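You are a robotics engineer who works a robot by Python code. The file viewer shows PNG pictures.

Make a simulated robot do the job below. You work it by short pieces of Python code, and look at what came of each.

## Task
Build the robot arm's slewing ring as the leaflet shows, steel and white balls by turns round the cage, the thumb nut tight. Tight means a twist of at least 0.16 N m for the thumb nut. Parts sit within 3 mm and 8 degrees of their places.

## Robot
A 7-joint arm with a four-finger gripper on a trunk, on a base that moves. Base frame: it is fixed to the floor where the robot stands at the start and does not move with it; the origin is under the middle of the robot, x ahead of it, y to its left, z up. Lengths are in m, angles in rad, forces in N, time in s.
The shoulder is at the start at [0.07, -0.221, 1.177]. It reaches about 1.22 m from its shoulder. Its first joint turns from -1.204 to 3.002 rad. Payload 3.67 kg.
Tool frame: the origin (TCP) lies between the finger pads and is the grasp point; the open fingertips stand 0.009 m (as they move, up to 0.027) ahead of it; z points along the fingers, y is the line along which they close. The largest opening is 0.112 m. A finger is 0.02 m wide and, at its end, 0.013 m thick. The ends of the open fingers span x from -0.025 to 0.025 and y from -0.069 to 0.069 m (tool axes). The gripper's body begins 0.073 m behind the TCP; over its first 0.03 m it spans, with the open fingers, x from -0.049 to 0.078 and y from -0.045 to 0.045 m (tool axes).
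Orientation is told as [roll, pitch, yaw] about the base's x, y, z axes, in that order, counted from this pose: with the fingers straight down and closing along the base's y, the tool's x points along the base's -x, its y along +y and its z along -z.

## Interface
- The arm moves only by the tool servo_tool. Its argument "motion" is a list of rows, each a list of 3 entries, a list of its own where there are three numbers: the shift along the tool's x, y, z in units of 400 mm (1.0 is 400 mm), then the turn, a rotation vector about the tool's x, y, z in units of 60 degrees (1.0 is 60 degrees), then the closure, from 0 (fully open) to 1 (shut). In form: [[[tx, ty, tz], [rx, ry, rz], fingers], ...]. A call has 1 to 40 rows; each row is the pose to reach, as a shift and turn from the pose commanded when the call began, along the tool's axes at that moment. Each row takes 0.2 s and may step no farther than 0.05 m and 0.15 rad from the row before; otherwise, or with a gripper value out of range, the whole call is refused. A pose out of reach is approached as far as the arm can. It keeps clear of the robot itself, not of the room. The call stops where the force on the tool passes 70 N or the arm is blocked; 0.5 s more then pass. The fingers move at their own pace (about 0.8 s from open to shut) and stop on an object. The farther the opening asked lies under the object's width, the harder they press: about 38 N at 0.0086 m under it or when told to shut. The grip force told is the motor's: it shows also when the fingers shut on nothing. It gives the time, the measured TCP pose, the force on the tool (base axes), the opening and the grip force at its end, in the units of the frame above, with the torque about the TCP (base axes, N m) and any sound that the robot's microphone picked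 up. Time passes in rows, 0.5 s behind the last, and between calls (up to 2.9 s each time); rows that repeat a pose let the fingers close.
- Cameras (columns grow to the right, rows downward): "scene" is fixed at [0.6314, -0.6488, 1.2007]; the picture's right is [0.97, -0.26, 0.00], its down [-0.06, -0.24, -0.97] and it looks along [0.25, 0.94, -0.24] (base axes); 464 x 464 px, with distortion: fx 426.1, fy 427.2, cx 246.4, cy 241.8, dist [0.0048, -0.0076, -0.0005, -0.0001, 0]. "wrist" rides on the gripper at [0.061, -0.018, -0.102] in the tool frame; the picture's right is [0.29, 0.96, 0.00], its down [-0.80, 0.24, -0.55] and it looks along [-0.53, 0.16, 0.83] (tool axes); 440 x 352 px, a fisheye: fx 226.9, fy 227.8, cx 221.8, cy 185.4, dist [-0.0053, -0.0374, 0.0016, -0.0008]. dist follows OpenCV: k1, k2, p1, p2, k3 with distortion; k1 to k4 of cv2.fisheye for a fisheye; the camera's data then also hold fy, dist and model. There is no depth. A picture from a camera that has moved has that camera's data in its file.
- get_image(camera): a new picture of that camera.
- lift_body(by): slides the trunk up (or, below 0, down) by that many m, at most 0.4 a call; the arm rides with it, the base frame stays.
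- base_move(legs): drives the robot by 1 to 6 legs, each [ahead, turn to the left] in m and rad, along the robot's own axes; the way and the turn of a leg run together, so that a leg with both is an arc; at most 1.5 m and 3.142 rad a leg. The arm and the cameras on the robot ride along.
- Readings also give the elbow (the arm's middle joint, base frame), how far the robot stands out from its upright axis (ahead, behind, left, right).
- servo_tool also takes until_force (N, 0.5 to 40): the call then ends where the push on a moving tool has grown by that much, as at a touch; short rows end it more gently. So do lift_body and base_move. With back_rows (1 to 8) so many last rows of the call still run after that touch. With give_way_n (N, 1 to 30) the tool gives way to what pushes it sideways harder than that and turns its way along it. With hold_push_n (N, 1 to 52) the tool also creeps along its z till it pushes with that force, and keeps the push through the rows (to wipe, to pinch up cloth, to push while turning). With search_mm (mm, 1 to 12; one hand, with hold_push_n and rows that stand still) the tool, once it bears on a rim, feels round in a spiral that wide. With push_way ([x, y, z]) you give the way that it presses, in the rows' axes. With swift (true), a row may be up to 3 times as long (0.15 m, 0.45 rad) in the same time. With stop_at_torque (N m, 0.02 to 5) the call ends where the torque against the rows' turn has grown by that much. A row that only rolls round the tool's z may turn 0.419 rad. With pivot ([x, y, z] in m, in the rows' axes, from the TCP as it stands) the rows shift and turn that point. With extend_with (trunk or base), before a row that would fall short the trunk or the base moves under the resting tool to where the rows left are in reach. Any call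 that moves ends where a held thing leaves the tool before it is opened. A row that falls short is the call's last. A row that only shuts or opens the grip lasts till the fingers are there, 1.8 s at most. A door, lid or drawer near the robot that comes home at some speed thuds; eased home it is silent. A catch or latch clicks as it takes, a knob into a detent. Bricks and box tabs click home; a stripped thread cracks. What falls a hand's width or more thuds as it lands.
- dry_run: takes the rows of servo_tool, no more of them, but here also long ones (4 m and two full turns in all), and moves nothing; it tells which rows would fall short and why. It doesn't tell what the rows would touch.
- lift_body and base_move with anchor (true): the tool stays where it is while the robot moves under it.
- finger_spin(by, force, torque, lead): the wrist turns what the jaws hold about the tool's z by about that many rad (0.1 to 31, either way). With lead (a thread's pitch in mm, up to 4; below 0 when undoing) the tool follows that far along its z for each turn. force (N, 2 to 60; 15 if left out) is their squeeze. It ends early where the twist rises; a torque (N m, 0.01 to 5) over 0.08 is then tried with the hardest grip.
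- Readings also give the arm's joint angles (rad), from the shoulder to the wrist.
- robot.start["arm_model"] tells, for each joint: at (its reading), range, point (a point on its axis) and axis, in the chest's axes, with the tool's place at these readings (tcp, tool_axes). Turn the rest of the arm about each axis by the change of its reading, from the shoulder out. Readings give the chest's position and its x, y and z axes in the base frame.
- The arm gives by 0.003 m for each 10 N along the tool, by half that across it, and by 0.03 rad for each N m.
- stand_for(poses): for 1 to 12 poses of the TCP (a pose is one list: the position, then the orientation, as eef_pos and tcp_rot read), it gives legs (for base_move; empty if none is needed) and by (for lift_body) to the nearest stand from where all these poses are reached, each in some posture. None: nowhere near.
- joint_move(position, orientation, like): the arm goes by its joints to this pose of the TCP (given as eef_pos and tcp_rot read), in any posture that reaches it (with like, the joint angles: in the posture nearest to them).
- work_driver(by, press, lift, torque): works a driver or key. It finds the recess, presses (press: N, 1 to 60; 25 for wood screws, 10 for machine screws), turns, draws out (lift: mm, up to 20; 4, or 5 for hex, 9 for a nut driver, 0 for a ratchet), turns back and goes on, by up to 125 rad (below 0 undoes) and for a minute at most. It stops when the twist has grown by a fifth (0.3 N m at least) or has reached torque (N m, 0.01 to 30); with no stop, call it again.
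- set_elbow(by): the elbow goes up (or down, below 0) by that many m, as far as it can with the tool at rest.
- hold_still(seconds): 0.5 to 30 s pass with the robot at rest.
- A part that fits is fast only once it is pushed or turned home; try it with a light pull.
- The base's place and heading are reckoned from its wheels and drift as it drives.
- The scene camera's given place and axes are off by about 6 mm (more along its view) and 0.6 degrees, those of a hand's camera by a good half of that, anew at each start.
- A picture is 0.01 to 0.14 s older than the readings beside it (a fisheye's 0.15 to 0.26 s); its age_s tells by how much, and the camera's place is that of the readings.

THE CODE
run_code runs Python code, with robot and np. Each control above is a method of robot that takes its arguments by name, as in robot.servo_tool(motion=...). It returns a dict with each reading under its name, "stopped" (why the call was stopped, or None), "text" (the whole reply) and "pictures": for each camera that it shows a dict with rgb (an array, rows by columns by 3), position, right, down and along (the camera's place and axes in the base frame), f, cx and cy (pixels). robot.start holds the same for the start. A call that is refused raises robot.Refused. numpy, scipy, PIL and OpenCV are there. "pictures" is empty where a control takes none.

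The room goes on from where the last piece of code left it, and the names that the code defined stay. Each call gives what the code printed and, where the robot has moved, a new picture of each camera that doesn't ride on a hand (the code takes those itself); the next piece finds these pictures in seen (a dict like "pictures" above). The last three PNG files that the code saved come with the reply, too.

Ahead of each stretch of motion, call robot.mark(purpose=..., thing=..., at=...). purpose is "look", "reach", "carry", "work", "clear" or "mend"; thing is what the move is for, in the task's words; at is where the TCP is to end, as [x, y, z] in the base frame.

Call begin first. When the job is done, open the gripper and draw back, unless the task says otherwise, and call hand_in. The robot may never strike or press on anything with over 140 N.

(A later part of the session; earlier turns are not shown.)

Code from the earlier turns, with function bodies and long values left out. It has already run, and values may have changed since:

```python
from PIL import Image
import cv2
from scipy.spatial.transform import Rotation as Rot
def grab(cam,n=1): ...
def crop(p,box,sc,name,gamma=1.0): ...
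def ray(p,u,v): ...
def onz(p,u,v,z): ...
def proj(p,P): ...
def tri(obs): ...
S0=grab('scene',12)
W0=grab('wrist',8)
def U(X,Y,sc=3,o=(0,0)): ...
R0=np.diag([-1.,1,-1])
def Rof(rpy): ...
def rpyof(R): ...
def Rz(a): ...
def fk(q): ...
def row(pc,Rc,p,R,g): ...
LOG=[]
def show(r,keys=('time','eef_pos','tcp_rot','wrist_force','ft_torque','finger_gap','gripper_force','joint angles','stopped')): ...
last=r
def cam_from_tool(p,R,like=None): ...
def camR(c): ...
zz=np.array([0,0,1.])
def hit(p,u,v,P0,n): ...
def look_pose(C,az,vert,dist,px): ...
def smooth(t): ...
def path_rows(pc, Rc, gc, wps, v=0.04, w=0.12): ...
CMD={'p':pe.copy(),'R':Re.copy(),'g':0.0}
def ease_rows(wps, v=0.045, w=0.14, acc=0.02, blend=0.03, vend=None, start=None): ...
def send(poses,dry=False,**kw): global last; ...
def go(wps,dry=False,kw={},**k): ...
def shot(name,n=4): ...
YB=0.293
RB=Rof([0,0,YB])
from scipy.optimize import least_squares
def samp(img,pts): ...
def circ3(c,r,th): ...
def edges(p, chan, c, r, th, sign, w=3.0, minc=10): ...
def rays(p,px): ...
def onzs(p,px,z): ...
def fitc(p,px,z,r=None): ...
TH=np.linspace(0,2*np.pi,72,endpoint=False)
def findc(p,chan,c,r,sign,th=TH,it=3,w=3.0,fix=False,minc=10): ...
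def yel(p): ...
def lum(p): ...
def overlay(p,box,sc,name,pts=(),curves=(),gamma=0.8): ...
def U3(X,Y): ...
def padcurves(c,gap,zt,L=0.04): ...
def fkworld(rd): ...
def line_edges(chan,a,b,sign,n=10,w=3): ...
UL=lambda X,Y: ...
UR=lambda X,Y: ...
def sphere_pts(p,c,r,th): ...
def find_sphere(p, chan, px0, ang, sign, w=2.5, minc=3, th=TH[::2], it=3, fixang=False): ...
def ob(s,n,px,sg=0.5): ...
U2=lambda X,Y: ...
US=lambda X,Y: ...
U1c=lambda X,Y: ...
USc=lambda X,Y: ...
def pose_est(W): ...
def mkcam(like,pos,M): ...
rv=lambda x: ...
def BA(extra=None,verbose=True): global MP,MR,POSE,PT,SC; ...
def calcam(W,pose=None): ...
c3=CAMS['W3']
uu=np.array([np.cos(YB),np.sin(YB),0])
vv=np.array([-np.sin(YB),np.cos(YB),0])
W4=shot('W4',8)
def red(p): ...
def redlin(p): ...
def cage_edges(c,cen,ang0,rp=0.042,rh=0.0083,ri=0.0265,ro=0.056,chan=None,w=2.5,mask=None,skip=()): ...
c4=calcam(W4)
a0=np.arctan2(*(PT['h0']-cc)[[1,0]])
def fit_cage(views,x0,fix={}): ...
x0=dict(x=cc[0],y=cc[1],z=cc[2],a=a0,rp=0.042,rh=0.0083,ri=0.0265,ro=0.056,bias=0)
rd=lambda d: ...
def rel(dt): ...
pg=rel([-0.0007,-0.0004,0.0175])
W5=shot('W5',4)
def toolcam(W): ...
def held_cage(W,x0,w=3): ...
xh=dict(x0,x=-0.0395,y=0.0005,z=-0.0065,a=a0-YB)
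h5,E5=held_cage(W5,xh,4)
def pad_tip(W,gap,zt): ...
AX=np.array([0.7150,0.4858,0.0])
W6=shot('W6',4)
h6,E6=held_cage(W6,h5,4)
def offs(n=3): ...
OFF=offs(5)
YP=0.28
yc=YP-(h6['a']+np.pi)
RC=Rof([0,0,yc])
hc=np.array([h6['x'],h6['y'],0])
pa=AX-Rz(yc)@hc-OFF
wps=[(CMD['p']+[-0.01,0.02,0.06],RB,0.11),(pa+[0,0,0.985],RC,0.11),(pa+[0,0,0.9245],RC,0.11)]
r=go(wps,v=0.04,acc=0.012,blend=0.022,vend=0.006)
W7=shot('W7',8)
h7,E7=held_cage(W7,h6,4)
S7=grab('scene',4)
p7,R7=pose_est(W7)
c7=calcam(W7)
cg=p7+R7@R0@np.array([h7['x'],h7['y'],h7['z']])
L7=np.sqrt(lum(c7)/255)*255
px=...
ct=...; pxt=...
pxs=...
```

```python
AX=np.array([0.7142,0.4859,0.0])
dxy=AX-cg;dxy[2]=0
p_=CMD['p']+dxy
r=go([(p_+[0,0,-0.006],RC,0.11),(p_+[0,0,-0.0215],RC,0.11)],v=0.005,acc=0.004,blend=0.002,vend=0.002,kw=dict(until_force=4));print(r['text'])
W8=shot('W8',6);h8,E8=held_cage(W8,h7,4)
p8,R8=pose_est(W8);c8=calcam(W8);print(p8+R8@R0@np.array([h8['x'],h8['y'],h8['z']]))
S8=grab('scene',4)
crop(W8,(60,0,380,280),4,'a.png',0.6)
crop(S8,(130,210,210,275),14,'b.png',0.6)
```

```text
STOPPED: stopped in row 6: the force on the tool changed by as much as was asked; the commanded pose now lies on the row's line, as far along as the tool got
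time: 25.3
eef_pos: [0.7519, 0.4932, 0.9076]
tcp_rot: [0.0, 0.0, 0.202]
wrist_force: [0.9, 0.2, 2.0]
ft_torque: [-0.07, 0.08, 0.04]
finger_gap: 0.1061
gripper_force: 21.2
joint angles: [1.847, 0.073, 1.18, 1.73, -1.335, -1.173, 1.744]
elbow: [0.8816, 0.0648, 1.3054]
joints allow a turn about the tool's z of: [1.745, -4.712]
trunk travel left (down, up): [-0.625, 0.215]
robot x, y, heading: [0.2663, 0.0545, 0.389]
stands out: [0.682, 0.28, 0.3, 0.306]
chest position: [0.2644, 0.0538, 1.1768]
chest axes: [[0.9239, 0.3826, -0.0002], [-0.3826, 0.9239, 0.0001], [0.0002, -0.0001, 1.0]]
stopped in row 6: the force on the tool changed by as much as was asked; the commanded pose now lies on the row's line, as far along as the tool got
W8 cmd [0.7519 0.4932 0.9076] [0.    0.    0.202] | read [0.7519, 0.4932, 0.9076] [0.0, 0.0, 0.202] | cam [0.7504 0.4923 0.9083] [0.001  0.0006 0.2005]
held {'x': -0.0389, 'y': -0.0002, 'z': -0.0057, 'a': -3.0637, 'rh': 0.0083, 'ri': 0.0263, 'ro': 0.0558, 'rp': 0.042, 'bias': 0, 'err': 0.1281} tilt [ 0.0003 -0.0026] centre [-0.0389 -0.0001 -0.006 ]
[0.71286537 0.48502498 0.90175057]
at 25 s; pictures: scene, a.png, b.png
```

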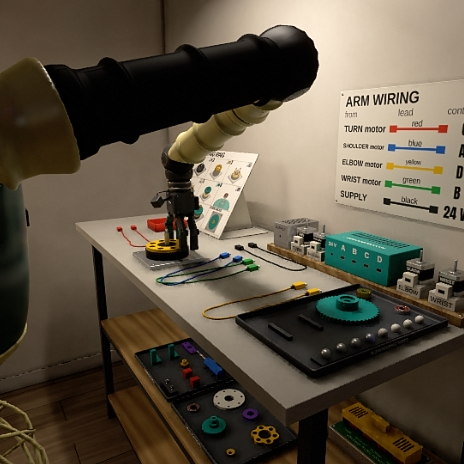

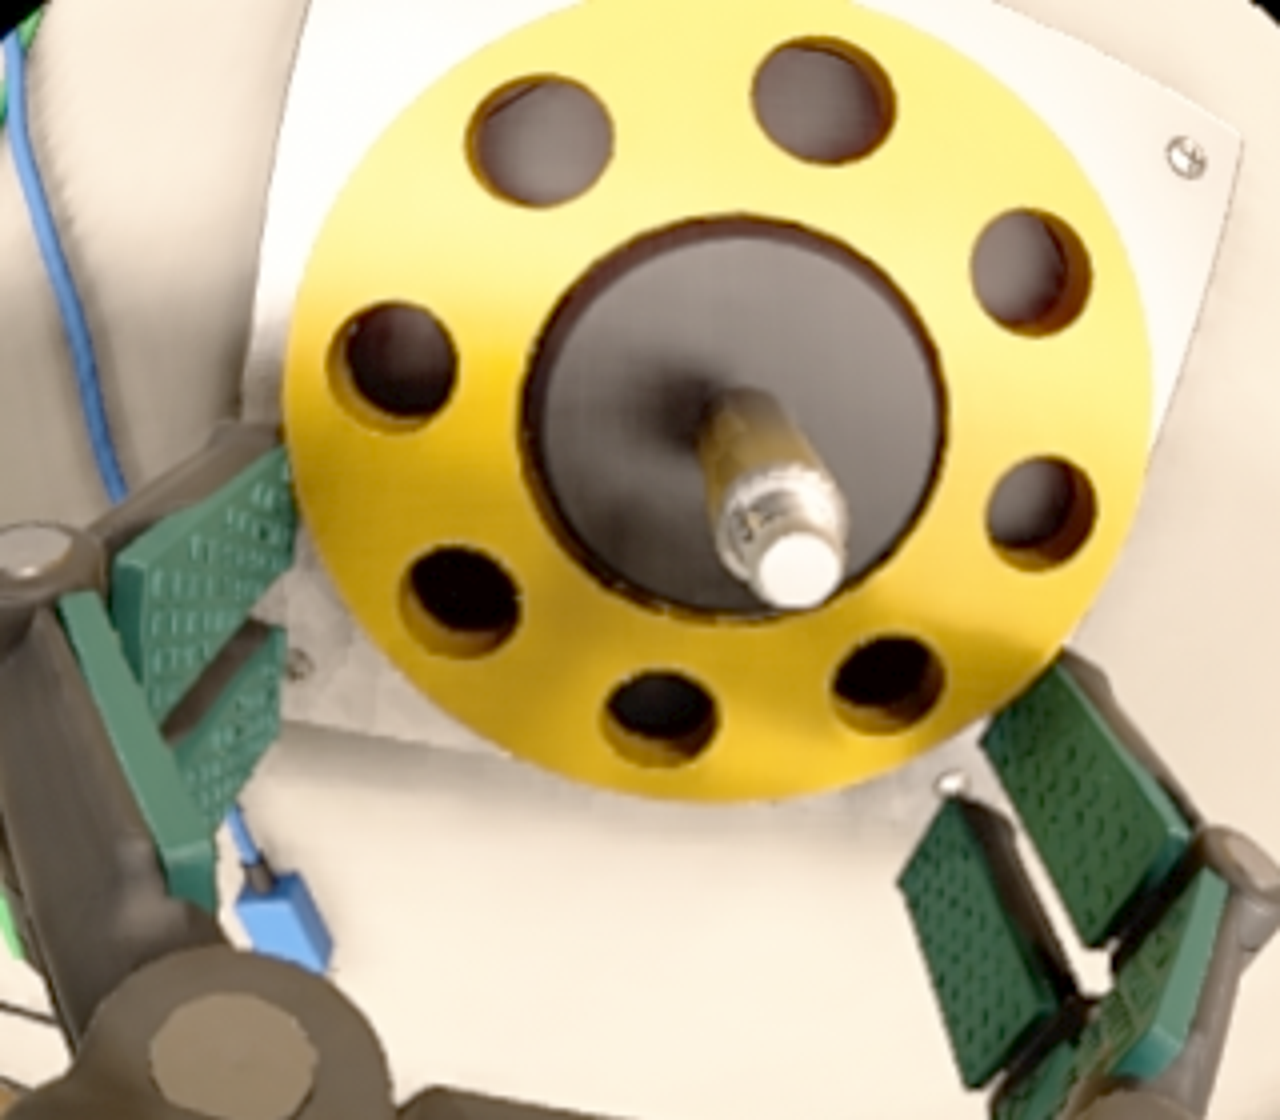

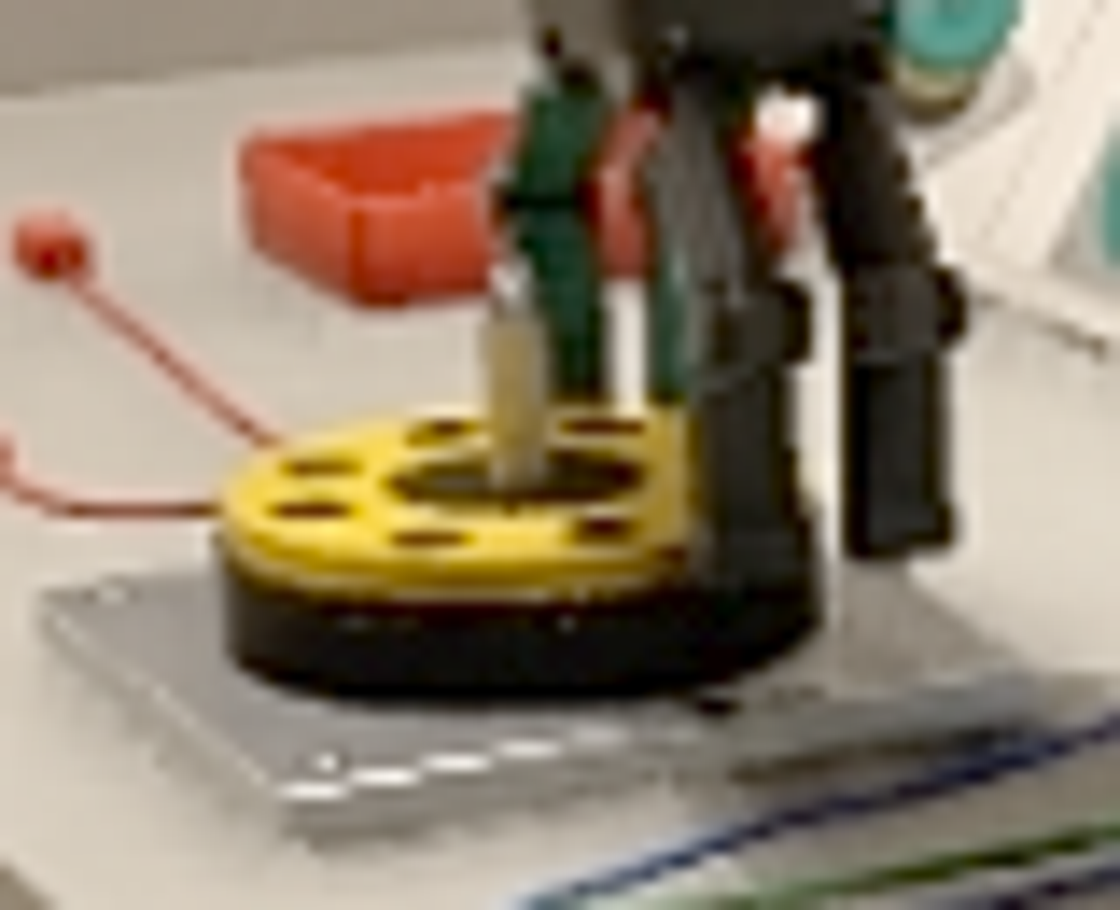

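```python
robot.mark(purpose='clear',thing='cage',at=list(map(float,CMD['p']+[0,0,0.06])))
r=send([(CMD['p'],CMD['R'],0.0)]);show(r)
W9=shot('W9',6);h9,E9=held_cage(W9,h8,4)
p9,R9=pose_est(W9);c9=calcam(W9)
cg9=p9+R9@R0@np.array([h9['x'],h9['y'],h9['z']]);print(cg9,h9['a']+rpyof(R9)[2]+np.pi)
L9=np.sqrt(lum(c9)/255)*255
for z in(0.899,0.901):
    c,r_,e,px=findc(c9,L9,np.array([cg9[0],cg9[1],z]),0.0236,-1,w=3,minc=4);print('boss',c,r_,e,len(px))
# tray wall next to the rack
bv=np.mean([PT[f'b{i}']@vv for i in range(8)]);print('ball v',bv,[round(PT[f'b{i}']@uu,4) for i in range(8)])
def ln(v,z,u0=0.80,u1=1.07): return np.array([u*uu+v*vv+z*zz for u in np.linspace(u0,u1,30)])
def overl(p,box,sc,name,lines,gamma=0.6):
    x0,y0,x1,y1=box;a=(255*(p['rgb'][y0:y1,x0:x1]/255.)**gamma).astype(np.uint8)
    im=np.array(Image.fromarray(a).resize((int((x1-x0)*sc),int((y1-y0)*sc)),Image.BICUBIC))
    for P,col in lines:
        q=(proj(p,P)-[x0,y0]+0.5)*sc-0.5
        for x,y in q: cv2.circle(im,(int(round(x)),int(round(y))),2,col,-1)
    Image.fromarray(im).save(name)
Ls=[(ln(bv-0.020,0.874),(255,0,0)),(ln(bv-0.025,0.874),(0,255,0)),(ln(bv-0.030,0.874),(0,0,255)),(ln(bv+0.013,0.868),(255,255,0)),(ln(bv-0.013,0.868),(255,0,255))]
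overl(c4,(50,0,150,120),10,'a.png',Ls);overl(SC,(295,300,400,385),12,'b.png',Ls,0.45);overl(c3,(110,20,180,130),10,'c.png',Ls)
```

```text
{'time': 25.8, 'eef_pos': [0.7521, 0.4931, 0.9073], 'tcp_rot': [0.0, 0.002, 0.202], 'wrist_force': [0.2, 0.4, 0.5], 'ft_torque': [0.0, 0.02, 0.03], 'finger_gap': 0.112, 'gripper_force': 0.0, 'joint angles': [1.847, 0.073, 1.18, 1.728, -1.337, -1.173, 1.744], 'stopped': None}
W9 cmd [0.7519 0.4932 0.9076] [0.    0.    0.202] | read [0.7521, 0.4931, 0.9073] [0.0, 0.002, 0.202] | cam [0.7507 0.4922 0.9081] [0.0011 0.0009 0.2006]
held {'x': -0.0391, 'y': -0.0, 'z': -0.0056, 'a': -3.0634, 'rh': 0.0083, 'ri': 0.0263, 'ro': 0.0559, 'rp': 0.042, 'bias': 0, 'err': 0.0952} tilt [0.0001 0.0018] centre [-0.0391 -0.     -0.0057]
[0.71325379 0.48526947 0.90173761] 0.2799848449142508
boss [0.71371931 0.48666021 0.899     ] 0.024296780262136976 0.10901720339964553 68
boss [0.71336613 0.48621122 0.901     ] 0.02384914931586947 0.10610451124024728 68
ball v -0.37289787095123866 [np.float64(0.8235), np.float64(0.8558), np.float64(0.888), np.float64(0.9201), np.float64(0.9523), np.float64(0.9845), np.float64(1.0168), np.float64(1.0493)]
at 26 s; pictures: scene, a.png, b.png, c.png
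```

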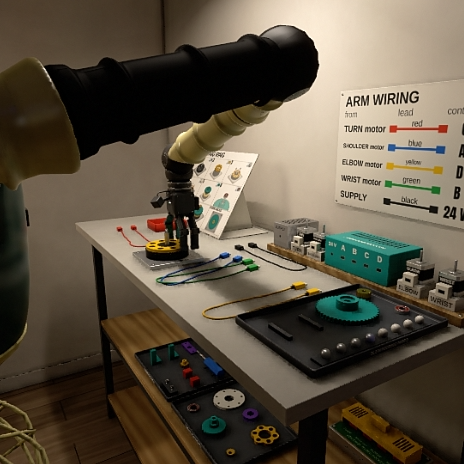

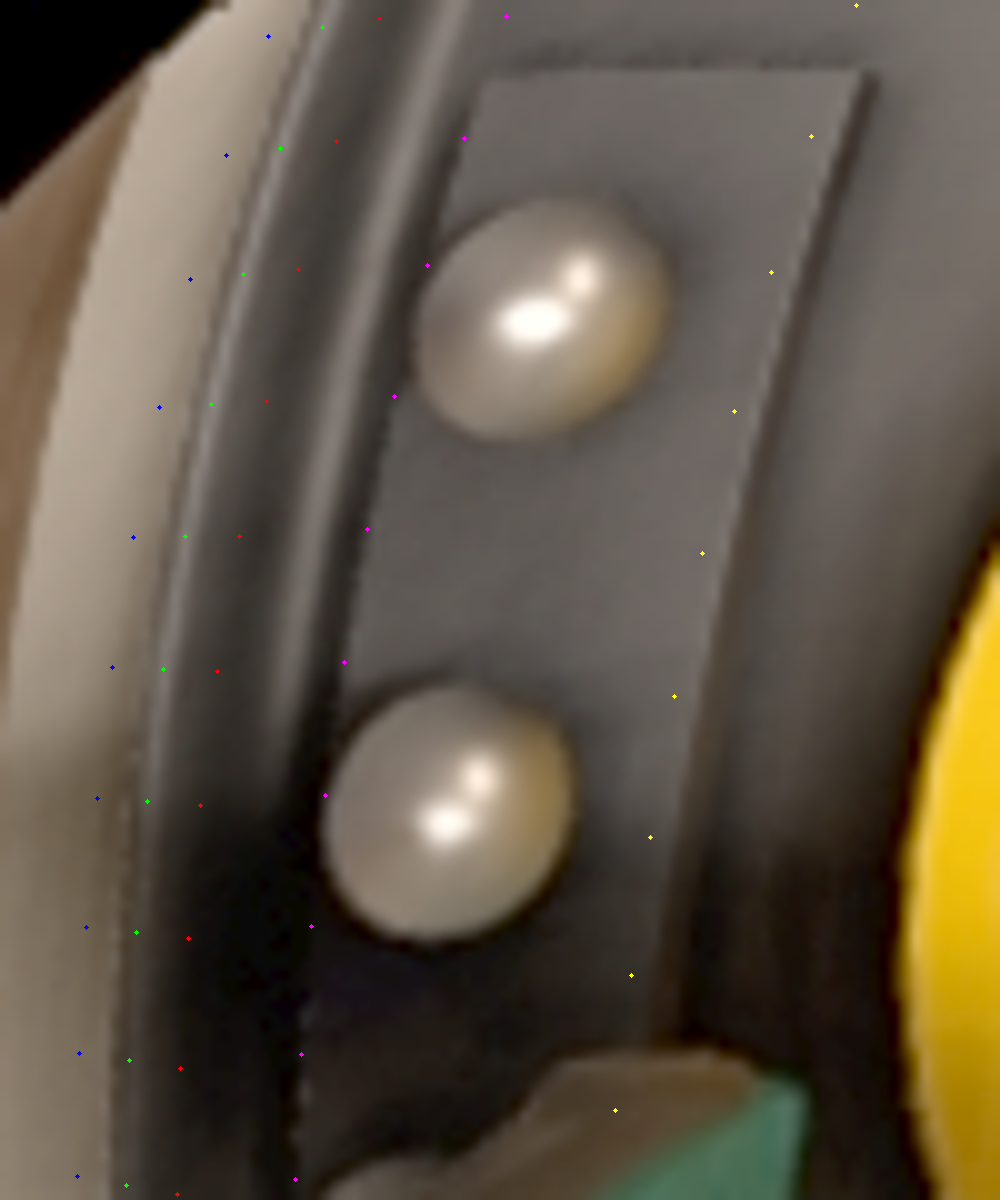

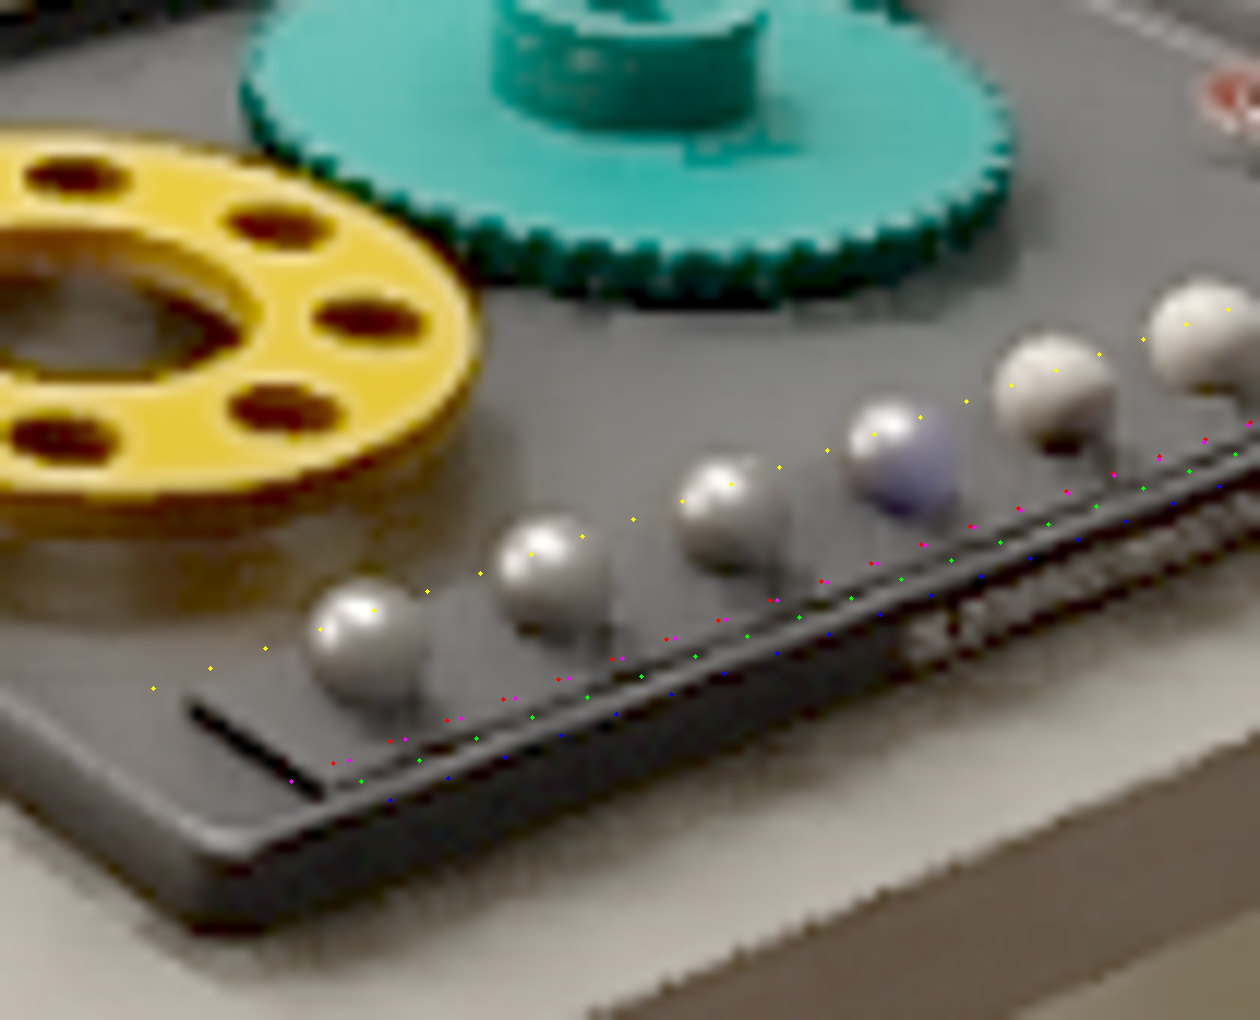

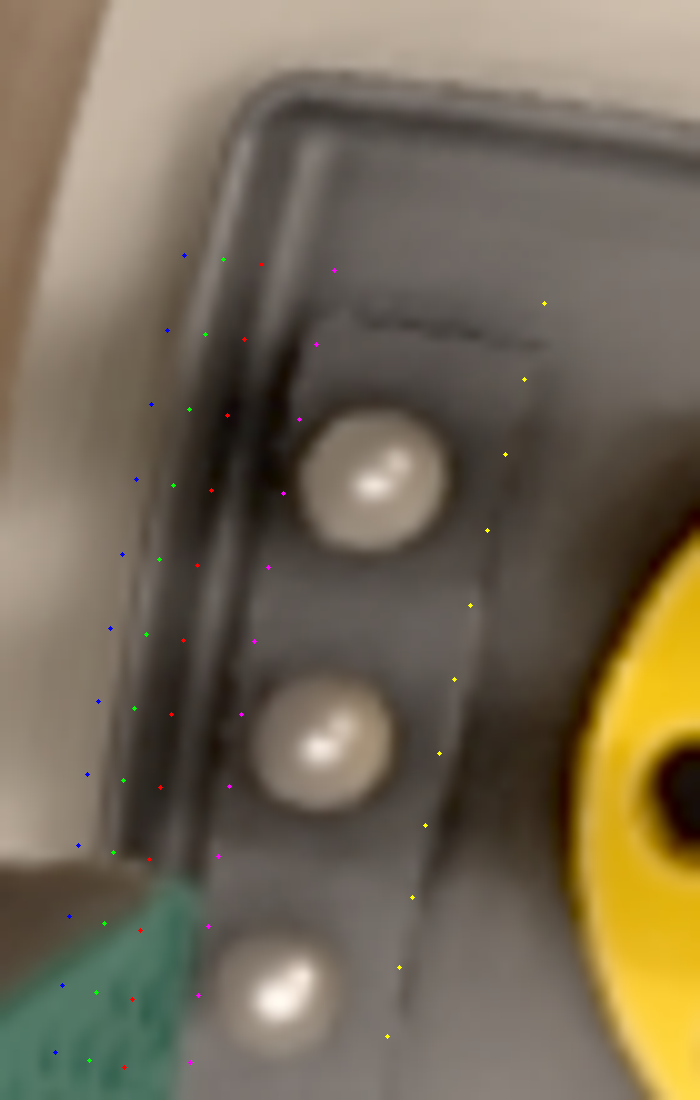

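```python
CMD['p']=np.array([p_[0],p_[1],p9[2]-OFF[2]]);CMD['R']=RC.copy()
YR=0.2977;RR=Rof([0,0,YR]);ur=np.array([np.cos(YR),np.sin(YR),0]);vr=np.array([-np.sin(YR),np.cos(YR),0])
BALL=[PT[f'b{i}']+[0,0,0.0008] for i in range(8)]
GO=0.82
hov=BALL[0]+[0,0,0.046]-OFF
wps=[(CMD['p']+[0,0,0.06],RC,0.0),(hov+[0,0,0.04],RR,GO),(hov,RR,GO)]
robot.mark(purpose='reach',thing='steel ball 1',at=list(map(float,BALL[0]+[0,0,0.023])))
r=go(wps,v=0.045,acc=0.015,blend=0.03,vend=0.008);show(r)
W10=shot('W10',8);S10=grab('scene',4)
crop(W10,(100,20,340,260),5.5,'a.png',0.6)
crop(S10,(260,240,390,390),9,'b.png',0.5)
```

```text
{'time': 30.4, 'eef_pos': [0.8992, -0.1209, 0.9209], 'tcp_rot': [0.002, 0.002, 0.295], 'wrist_force': [0.3, 0.4, 0.1], 'ft_torque': [0.04, 0.01, -0.01], 'finger_gap': 0.0204, 'gripper_force': 0.0, 'joint angles': [2.143, 1.412, 0.871, 2.279, -1.592, -1.415, 0.935], 'stopped': None}
W10 cmd [ 0.8957 -0.1193  0.9212] [0.     0.     0.2977] | read [0.8992, -0.1209, 0.9209] [0.002, 0.002, 0.295] | cam [ 0.8982 -0.1201  0.9197] [0.0023 0.0007 0.2945]
at 30 s; pictures: scene, a.png, b.png
```

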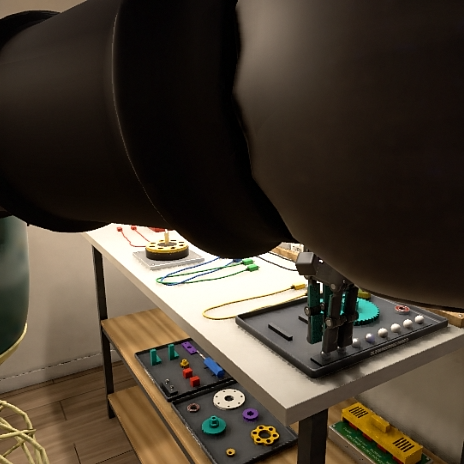

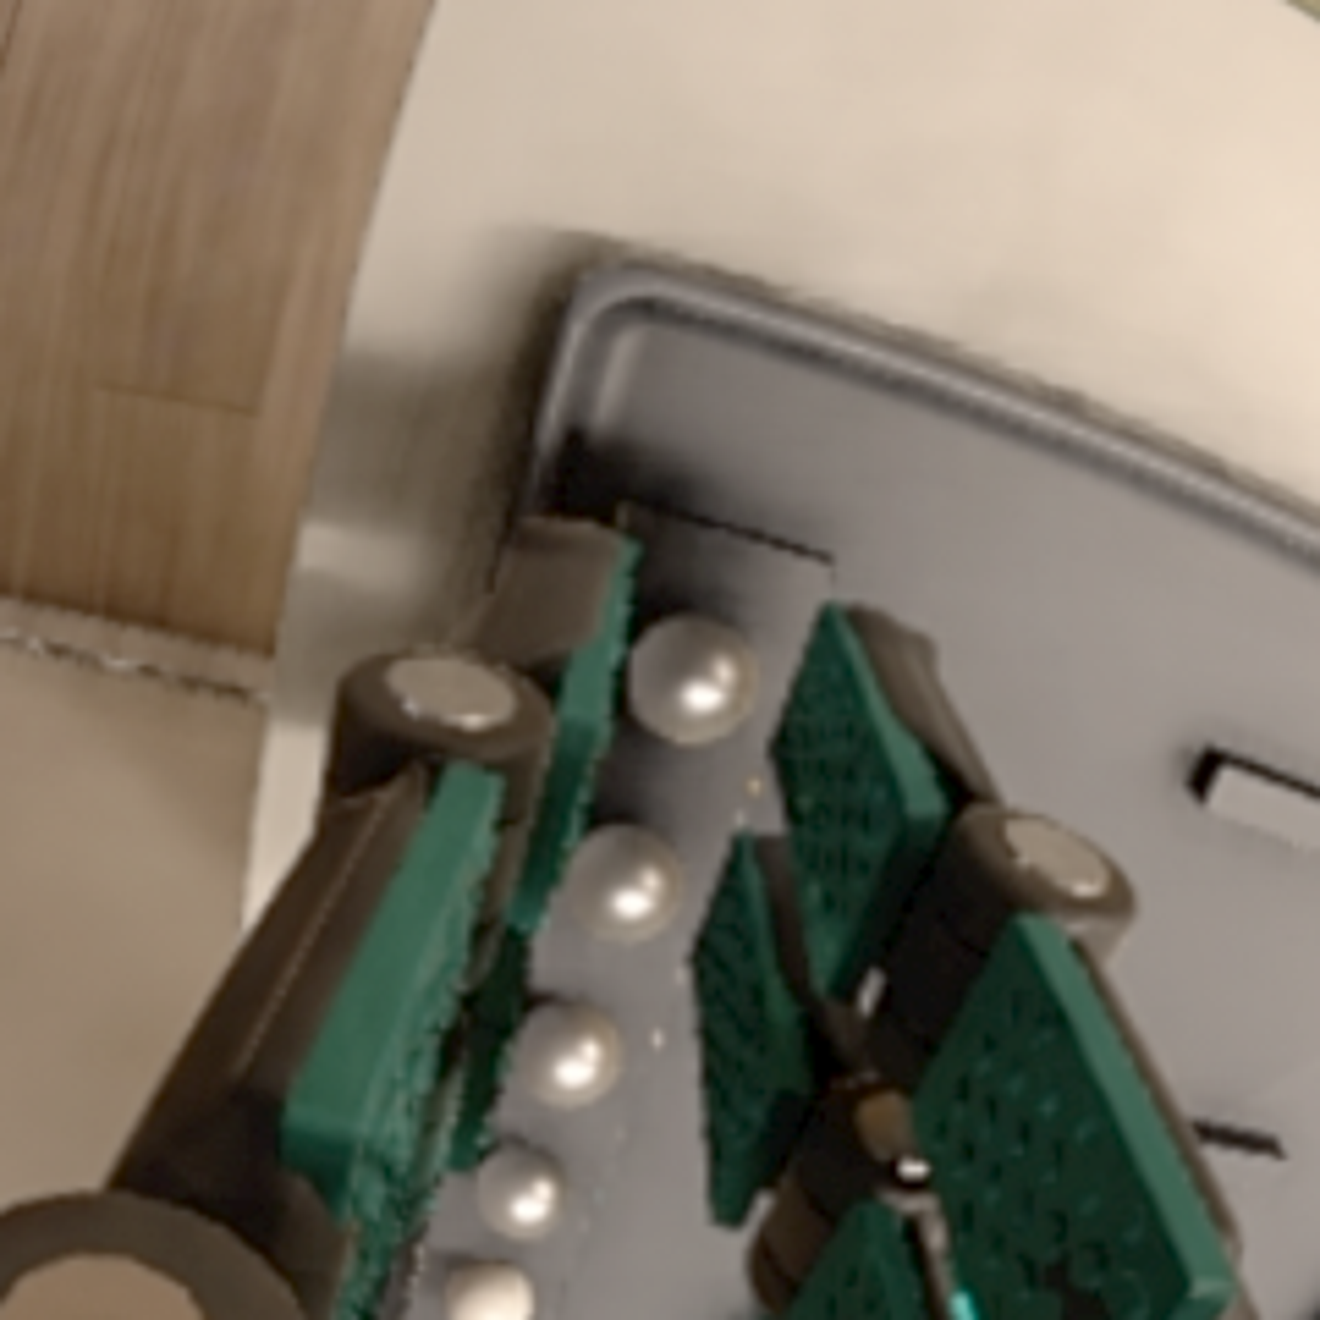

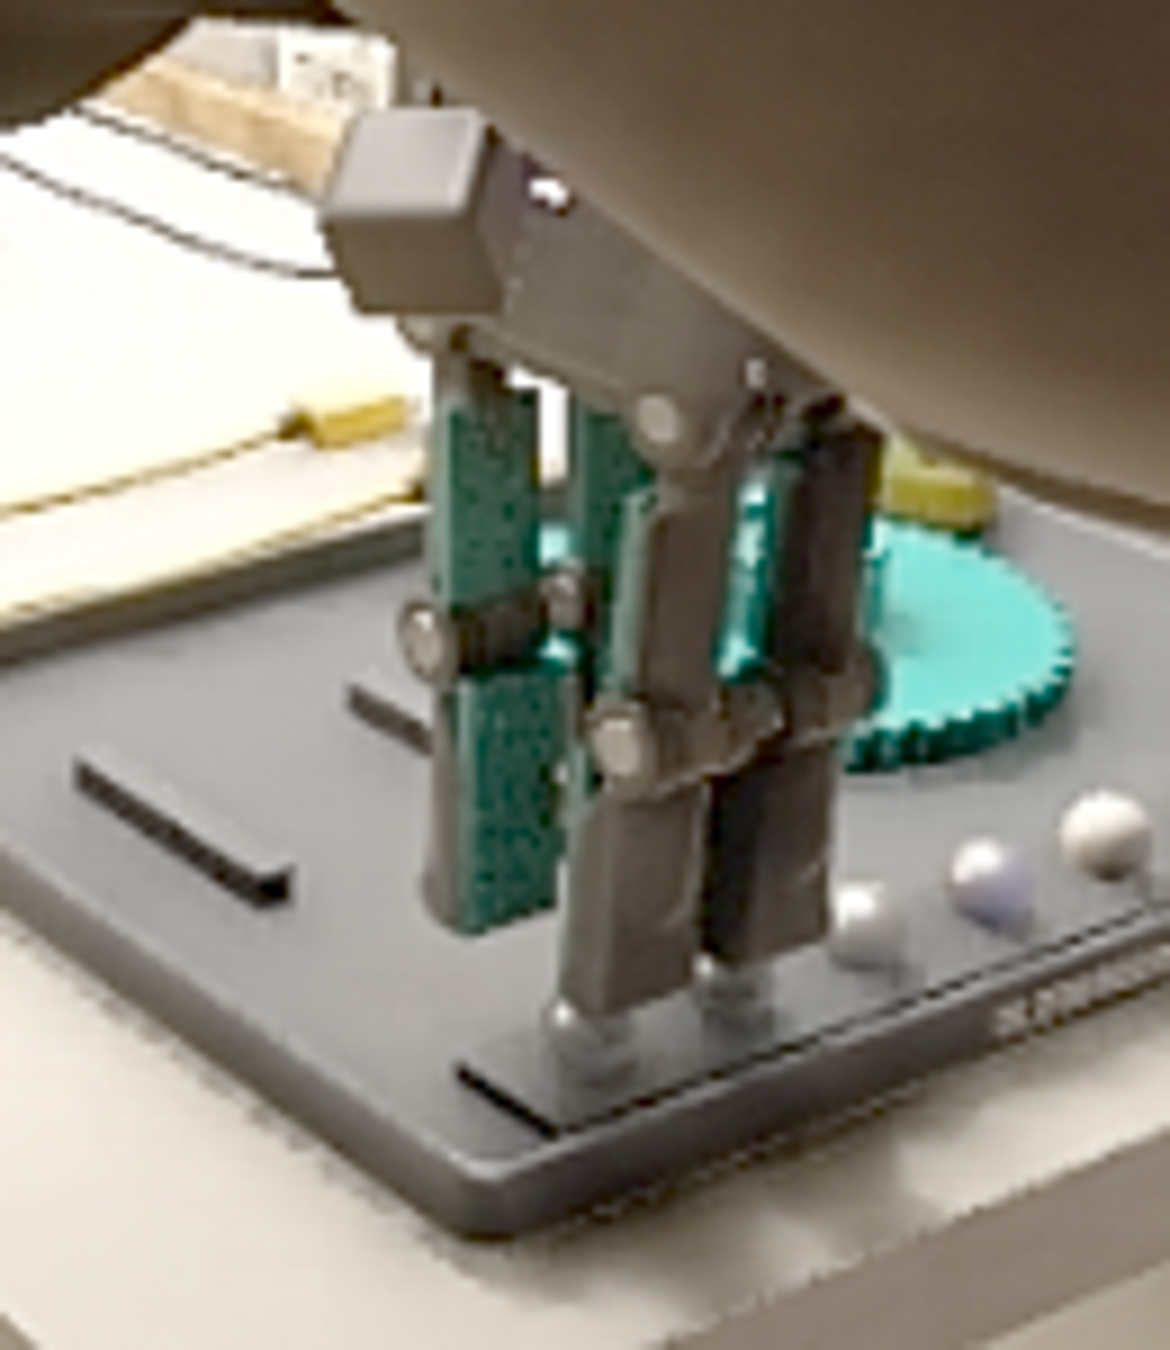

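```python
print(last['text'])
p10,R10=pose_est(W10);c10=calcam(W10)
el=np.array(last['elbow']);print('elbow-cam',np.linalg.norm(el-S0['position']))
vl=np.array([[0.6314,-0.6488,z] for z in np.linspace(0,1.2,25)])
overl(c10,(0,0,440,352),3,'a.png',[(vl,(255,0,0))],0.7)
overl(W0,(0,0,220,200),5,'b.png',[(vl,(255,0,0))],0.6)
def warm(p): f=p['f32'];return f[...,0]-f[...,2]
def ball_px(c,P,chan,sign=-1,w=3,th=TH[::2],minc=2):
    D=np.linalg.norm(P-c['position']);return find_sphere(c,chan,proj(c,P)[0],0.008/D,sign,w=w,fixang=True,minc=minc,th=th)
pp=[]
U10=lambda X,Y:U(X,Y,5.5,(100,20))
for i,q in enumerate([(692,679),(625,885),(569,1055),(523,1195)]):
    P=onz(c10,*U10(*q),BALL[i][2]);D=np.linalg.norm(P-c10['position'])
    cpx,a,px,e=find_sphere(c10,lum(c10),U10(*q),0.008/D,0,w=1.5,minc=1.5);pp.append(px)
    P2=onz(c10,*cpx,BALL[i][2]);print(i,P.round(4),P2.round(4),BALL[i].round(4),round(a*D,4),round(e,2),'tool',(R10.T@(P2-p10)).round(4))
ct=mkcam(W10,MP,MR)
overlay(ct,(180,100,290,260),8,'c.png',pts=pp,curves=padcurves(ct,0.0204,0.0255),gamma=0.6)
```

```text
time: 30.4
eef_pos: [0.8992, -0.1209, 0.9209]
tcp_rot: [0.002, 0.002, 0.295]
wrist_force: [0.3, 0.4, 0.1]
ft_torque: [0.04, 0.01, -0.01]
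finger_gap: 0.0204
gripper_force: 0.0
joint angles: [2.143, 1.412, 0.871, 2.279, -1.592, -1.415, 0.935]
elbow: [0.7068, -0.5534, 1.2188]
joints allow a turn about the tool's z of: [1.92, -3.84]
trunk travel left (down, up): [-0.625, 0.215]
robot x, y, heading: [0.2663, 0.0545, 0.389]
stands out: [0.579, 0.28, 0.3, 0.819]
chest position: [0.2641, 0.0527, 1.1784]
chest axes: [[0.924, 0.3824, 0.0], [-0.3824, 0.924, 0.0007], [0.0003, -0.0006, 1.0]]
elbow-cam 0.12293872457448064
0 [ 0.8955 -0.1184  0.8749] [ 0.8956 -0.1183  0.8749] [ 0.8963 -0.1195  0.8749] 0.0081 0.19 tool [0.002  0.0028 0.0456]
1 [ 0.9263 -0.1088  0.8749] [ 0.9263 -0.1091  0.8749] [ 0.9271 -0.11    0.8749] 0.0081 0.19 tool [-0.0301  0.0027  0.0456]
2 [ 0.9572 -0.0994  0.8749] [ 0.9572 -0.0999  0.8749] [ 0.9581 -0.1013  0.8749] 0.0081 0.2 tool [-0.0623  0.0025  0.0456]
3 [ 0.9889 -0.0899  0.8749] [ 0.9877 -0.0903  0.8749] [ 0.9888 -0.0918  0.8749] 0.0082 0.11 tool [-0.0943  0.0028  0.0456]
at 30 s; pictures: a.png, b.png, c.png
```

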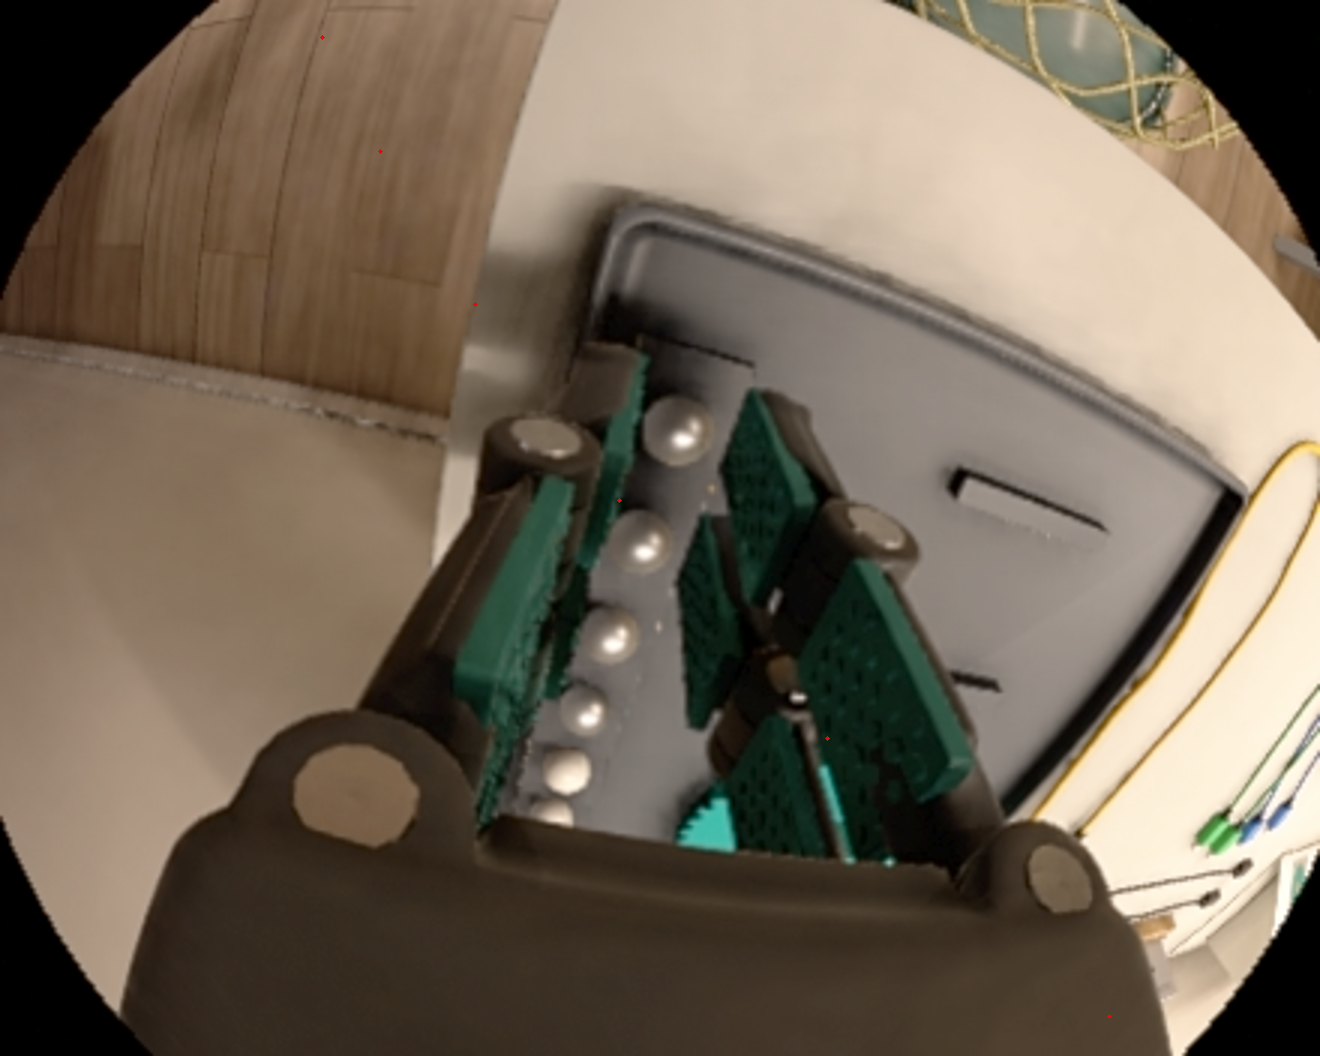

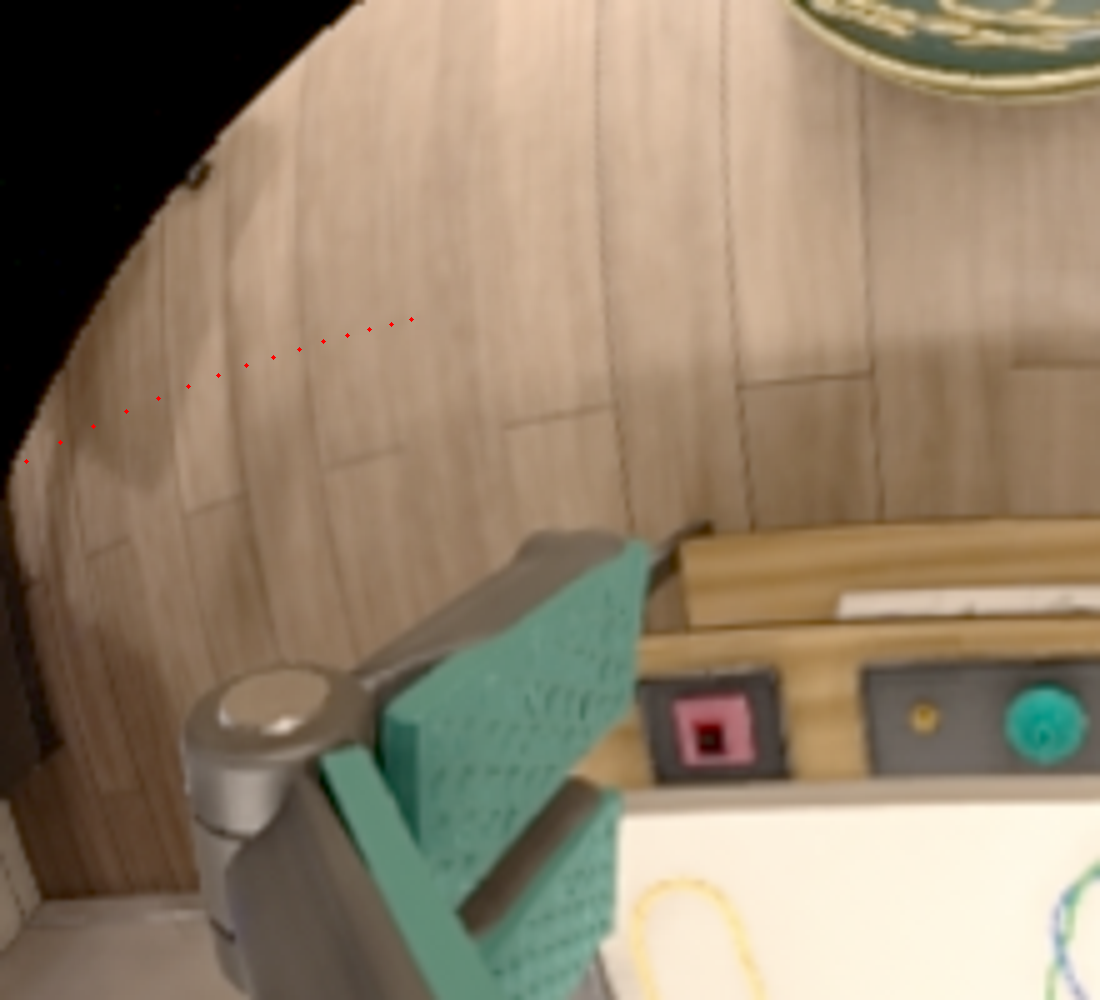

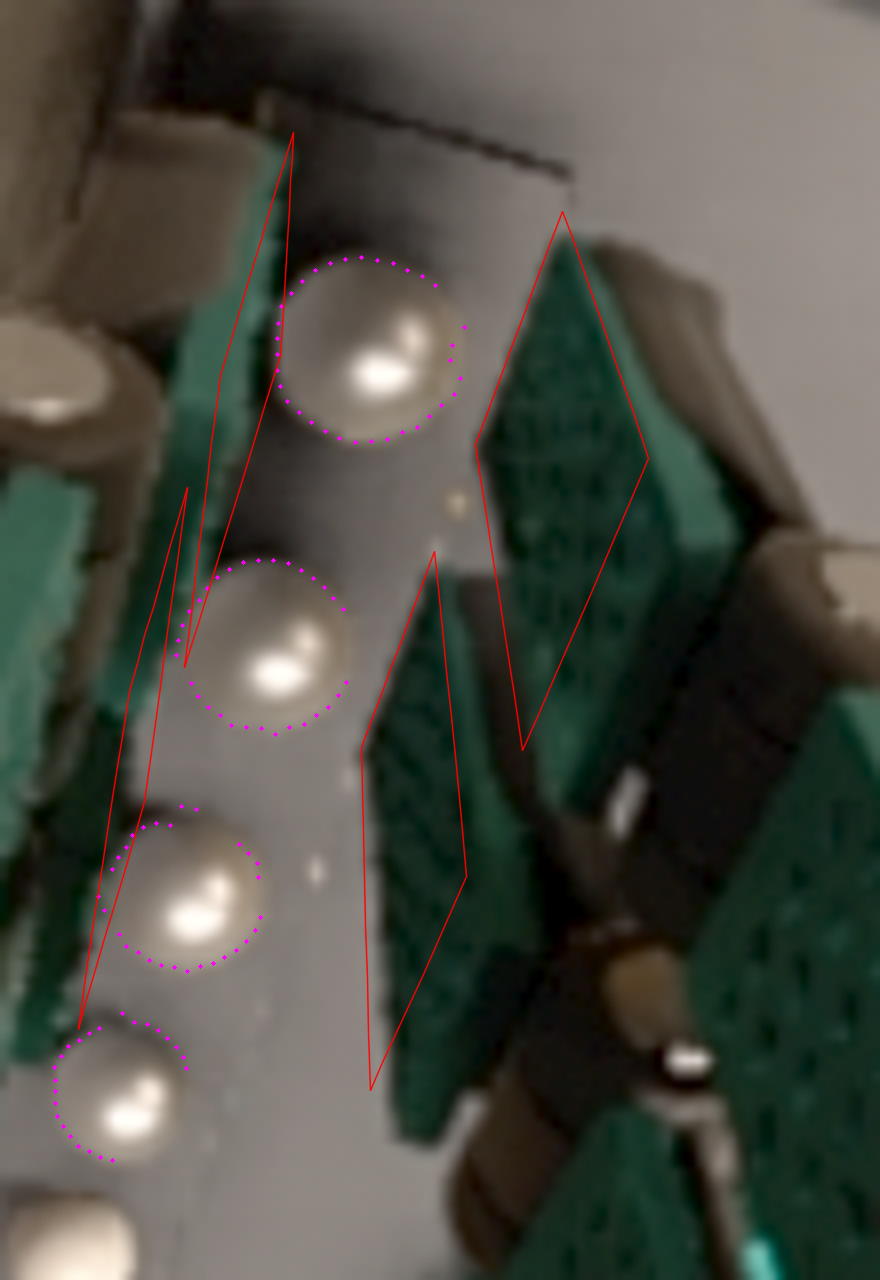

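```python
W11=shot('W11',8)
def ball_tool(W,guess,zw):
    # ball centre in the tool frame, on the world plane z=zw
    p,R=pose_est(W);c=calcam(W);P=p+R@np.array(guess);D=np.linalg.norm(P-c['position'])
    cpx,a,px,e=find_sphere(c,lum(c),proj(c,P)[0],0.008/D,0,w=2,minc=1.5,fixang=True)
    P2=onz(c,*cpx,zw);return R.T@(P2-p),P2,px,e
for W in (W10,W11):
    for i in range(3): print(ball_tool(W,[0.002-0.032*i,0.0028,0.0456],0.8749)[0].round(4),end=' ')
    print()
print(robot.get_image(camera='wrist')['text'])
for c,rd_ in LOG:
    e=(np.array(rd_['eef_pos'])+fkworld(rd_)[0])/2-c['p'];print(c['p'].round(3),e.round(4),Rot.from_matrix(Rot.from_matrix(np.array([Rof(rd_['tcp_rot']),fkworld(rd_)[1]])).mean().as_matrix()@c['R'].T).as_rotvec().round(4),rd_['chest position'])
```

```text
W11 cmd [ 0.8957 -0.1193  0.9212] [0.     0.     0.2977] | read [0.8992, -0.1209, 0.9209] [0.002, 0.002, 0.295] | cam [ 0.8982 -0.1201  0.9197] [0.0023 0.0007 0.2945]
[0.0019 0.0027 0.0456] [-0.0301  0.0026  0.0456] [-0.0621  0.0025  0.0455] 
[0.0019 0.0027 0.0456] [-0.0301  0.0026  0.0456] [-0.0622  0.0025  0.0455] 
taken
[0.785 0.776 1.173] [ 0.0015 -0.0007  0.0006] [ 0.0002 -0.0021 -0.0013] [0.2644, 0.0528, 1.1788]
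[ 0.89  -0.022  1.03 ] [0.0027 0.0005 0.0002] [-0.0012 -0.0022  0.    ] [0.2654, 0.0527, 1.1789]
[ 0.928 -0.015  0.903] [ 0.0007  0.0006 -0.0017] [-0.0019 -0.0017  0.0004] [0.2639, 0.0529, 1.1765]
[ 0.929 -0.016  0.886] [ 0.0002 -0.0008  0.    ] [-0.0016 -0.0021 -0.0002] [0.2635, 0.0531, 1.1762]
[ 0.929 -0.016  0.886] [ 0.0003 -0.0005 -0.    ] [-0.0001 -0.0021 -0.0002] [0.2637, 0.053, 1.1762]
[ 0.929 -0.016  0.886] [ 0.0005 -0.0009 -0.0001] [ 0.0002 -0.0009 -0.0012] [0.2636, 0.0531, 1.1762]
[ 0.929 -0.016  0.921] [0.0011 0.0003 0.    ] [-0.0004 -0.001  -0.0003] [0.2638, 0.0532, 1.1762]
[0.753 0.494 0.924] [ 0.0014  0.0013 -0.0005] [-0.0001 -0.0011 -0.0001] [0.2645, 0.0538, 1.1768]
[0.752 0.493 0.908] [-0.0007 -0.0001 -0.0007] [-0.      0.0011  0.0004] [0.2644, 0.0538, 1.1768]
[0.752 0.493 0.908] [ 0.      0.0002 -0.0008] [ 0.0005  0.001  -0.0001] [0.2644, 0.0538, 1.1768]
[ 0.896 -0.119  0.921] [ 0.0027 -0.0016 -0.0005] [ 0.0005  0.0015 -0.0025] [0.2641, 0.0527, 1.1784]
at 30 s; pictures: none, as the robot has not moved
```

```python
r=go([(rel([0.0016,0.0026,0.008]),RR,GO),(rel([0.0016,0.0026,0.0155]),RR,GO)],v=0.008,acc=0.005,blend=0.003,vend=0.003);show(r)
W12=shot('W12',6)
pp=[]
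for i in range(3):
    t=ball_tool(W12,[-0.032*i,0.0,0.030],0.8749);print(t[0].round(4),t[1].round(4),round(t[3],2));pp.append(t[2])
ct=mkcam(W12,MP,MR)
overlay(ct,(180,100,290,260),8,'c.png',pts=pp,gamma=0.5)
```

```text
{'time': 31.7, 'eef_pos': [0.8951, -0.1174, 0.9043], 'tcp_rot': [0.002, 0.002, 0.295], 'wrist_force': [0.6, -0.7, 0.1], 'ft_torque': [0.04, 0.04, -0.04], 'finger_gap': 0.0204, 'gripper_force': 0.0, 'joint angles': [2.124, 1.403, 0.852, 2.285, -1.616, -1.386, 0.951], 'stopped': None}
W12 cmd [ 0.8934 -0.1172  0.9057] [0.     0.     0.2977] | read [0.8951, -0.1174, 0.9043] [0.002, 0.002, 0.295] | cam [ 0.8934 -0.1183  0.9048] [0.0004 0.0038 0.295 ]
[ 0.     -0.0003  0.0299] [ 0.894  -0.1179  0.8749] 0.65
[-0.0325 -0.0015  0.0298] [ 0.9254 -0.1096  0.8749] 0.44
[-0.0631  0.0002  0.0297] [ 0.9543 -0.0991  0.8749] 0.54
at 32 s; pictures: scene, c.png
```

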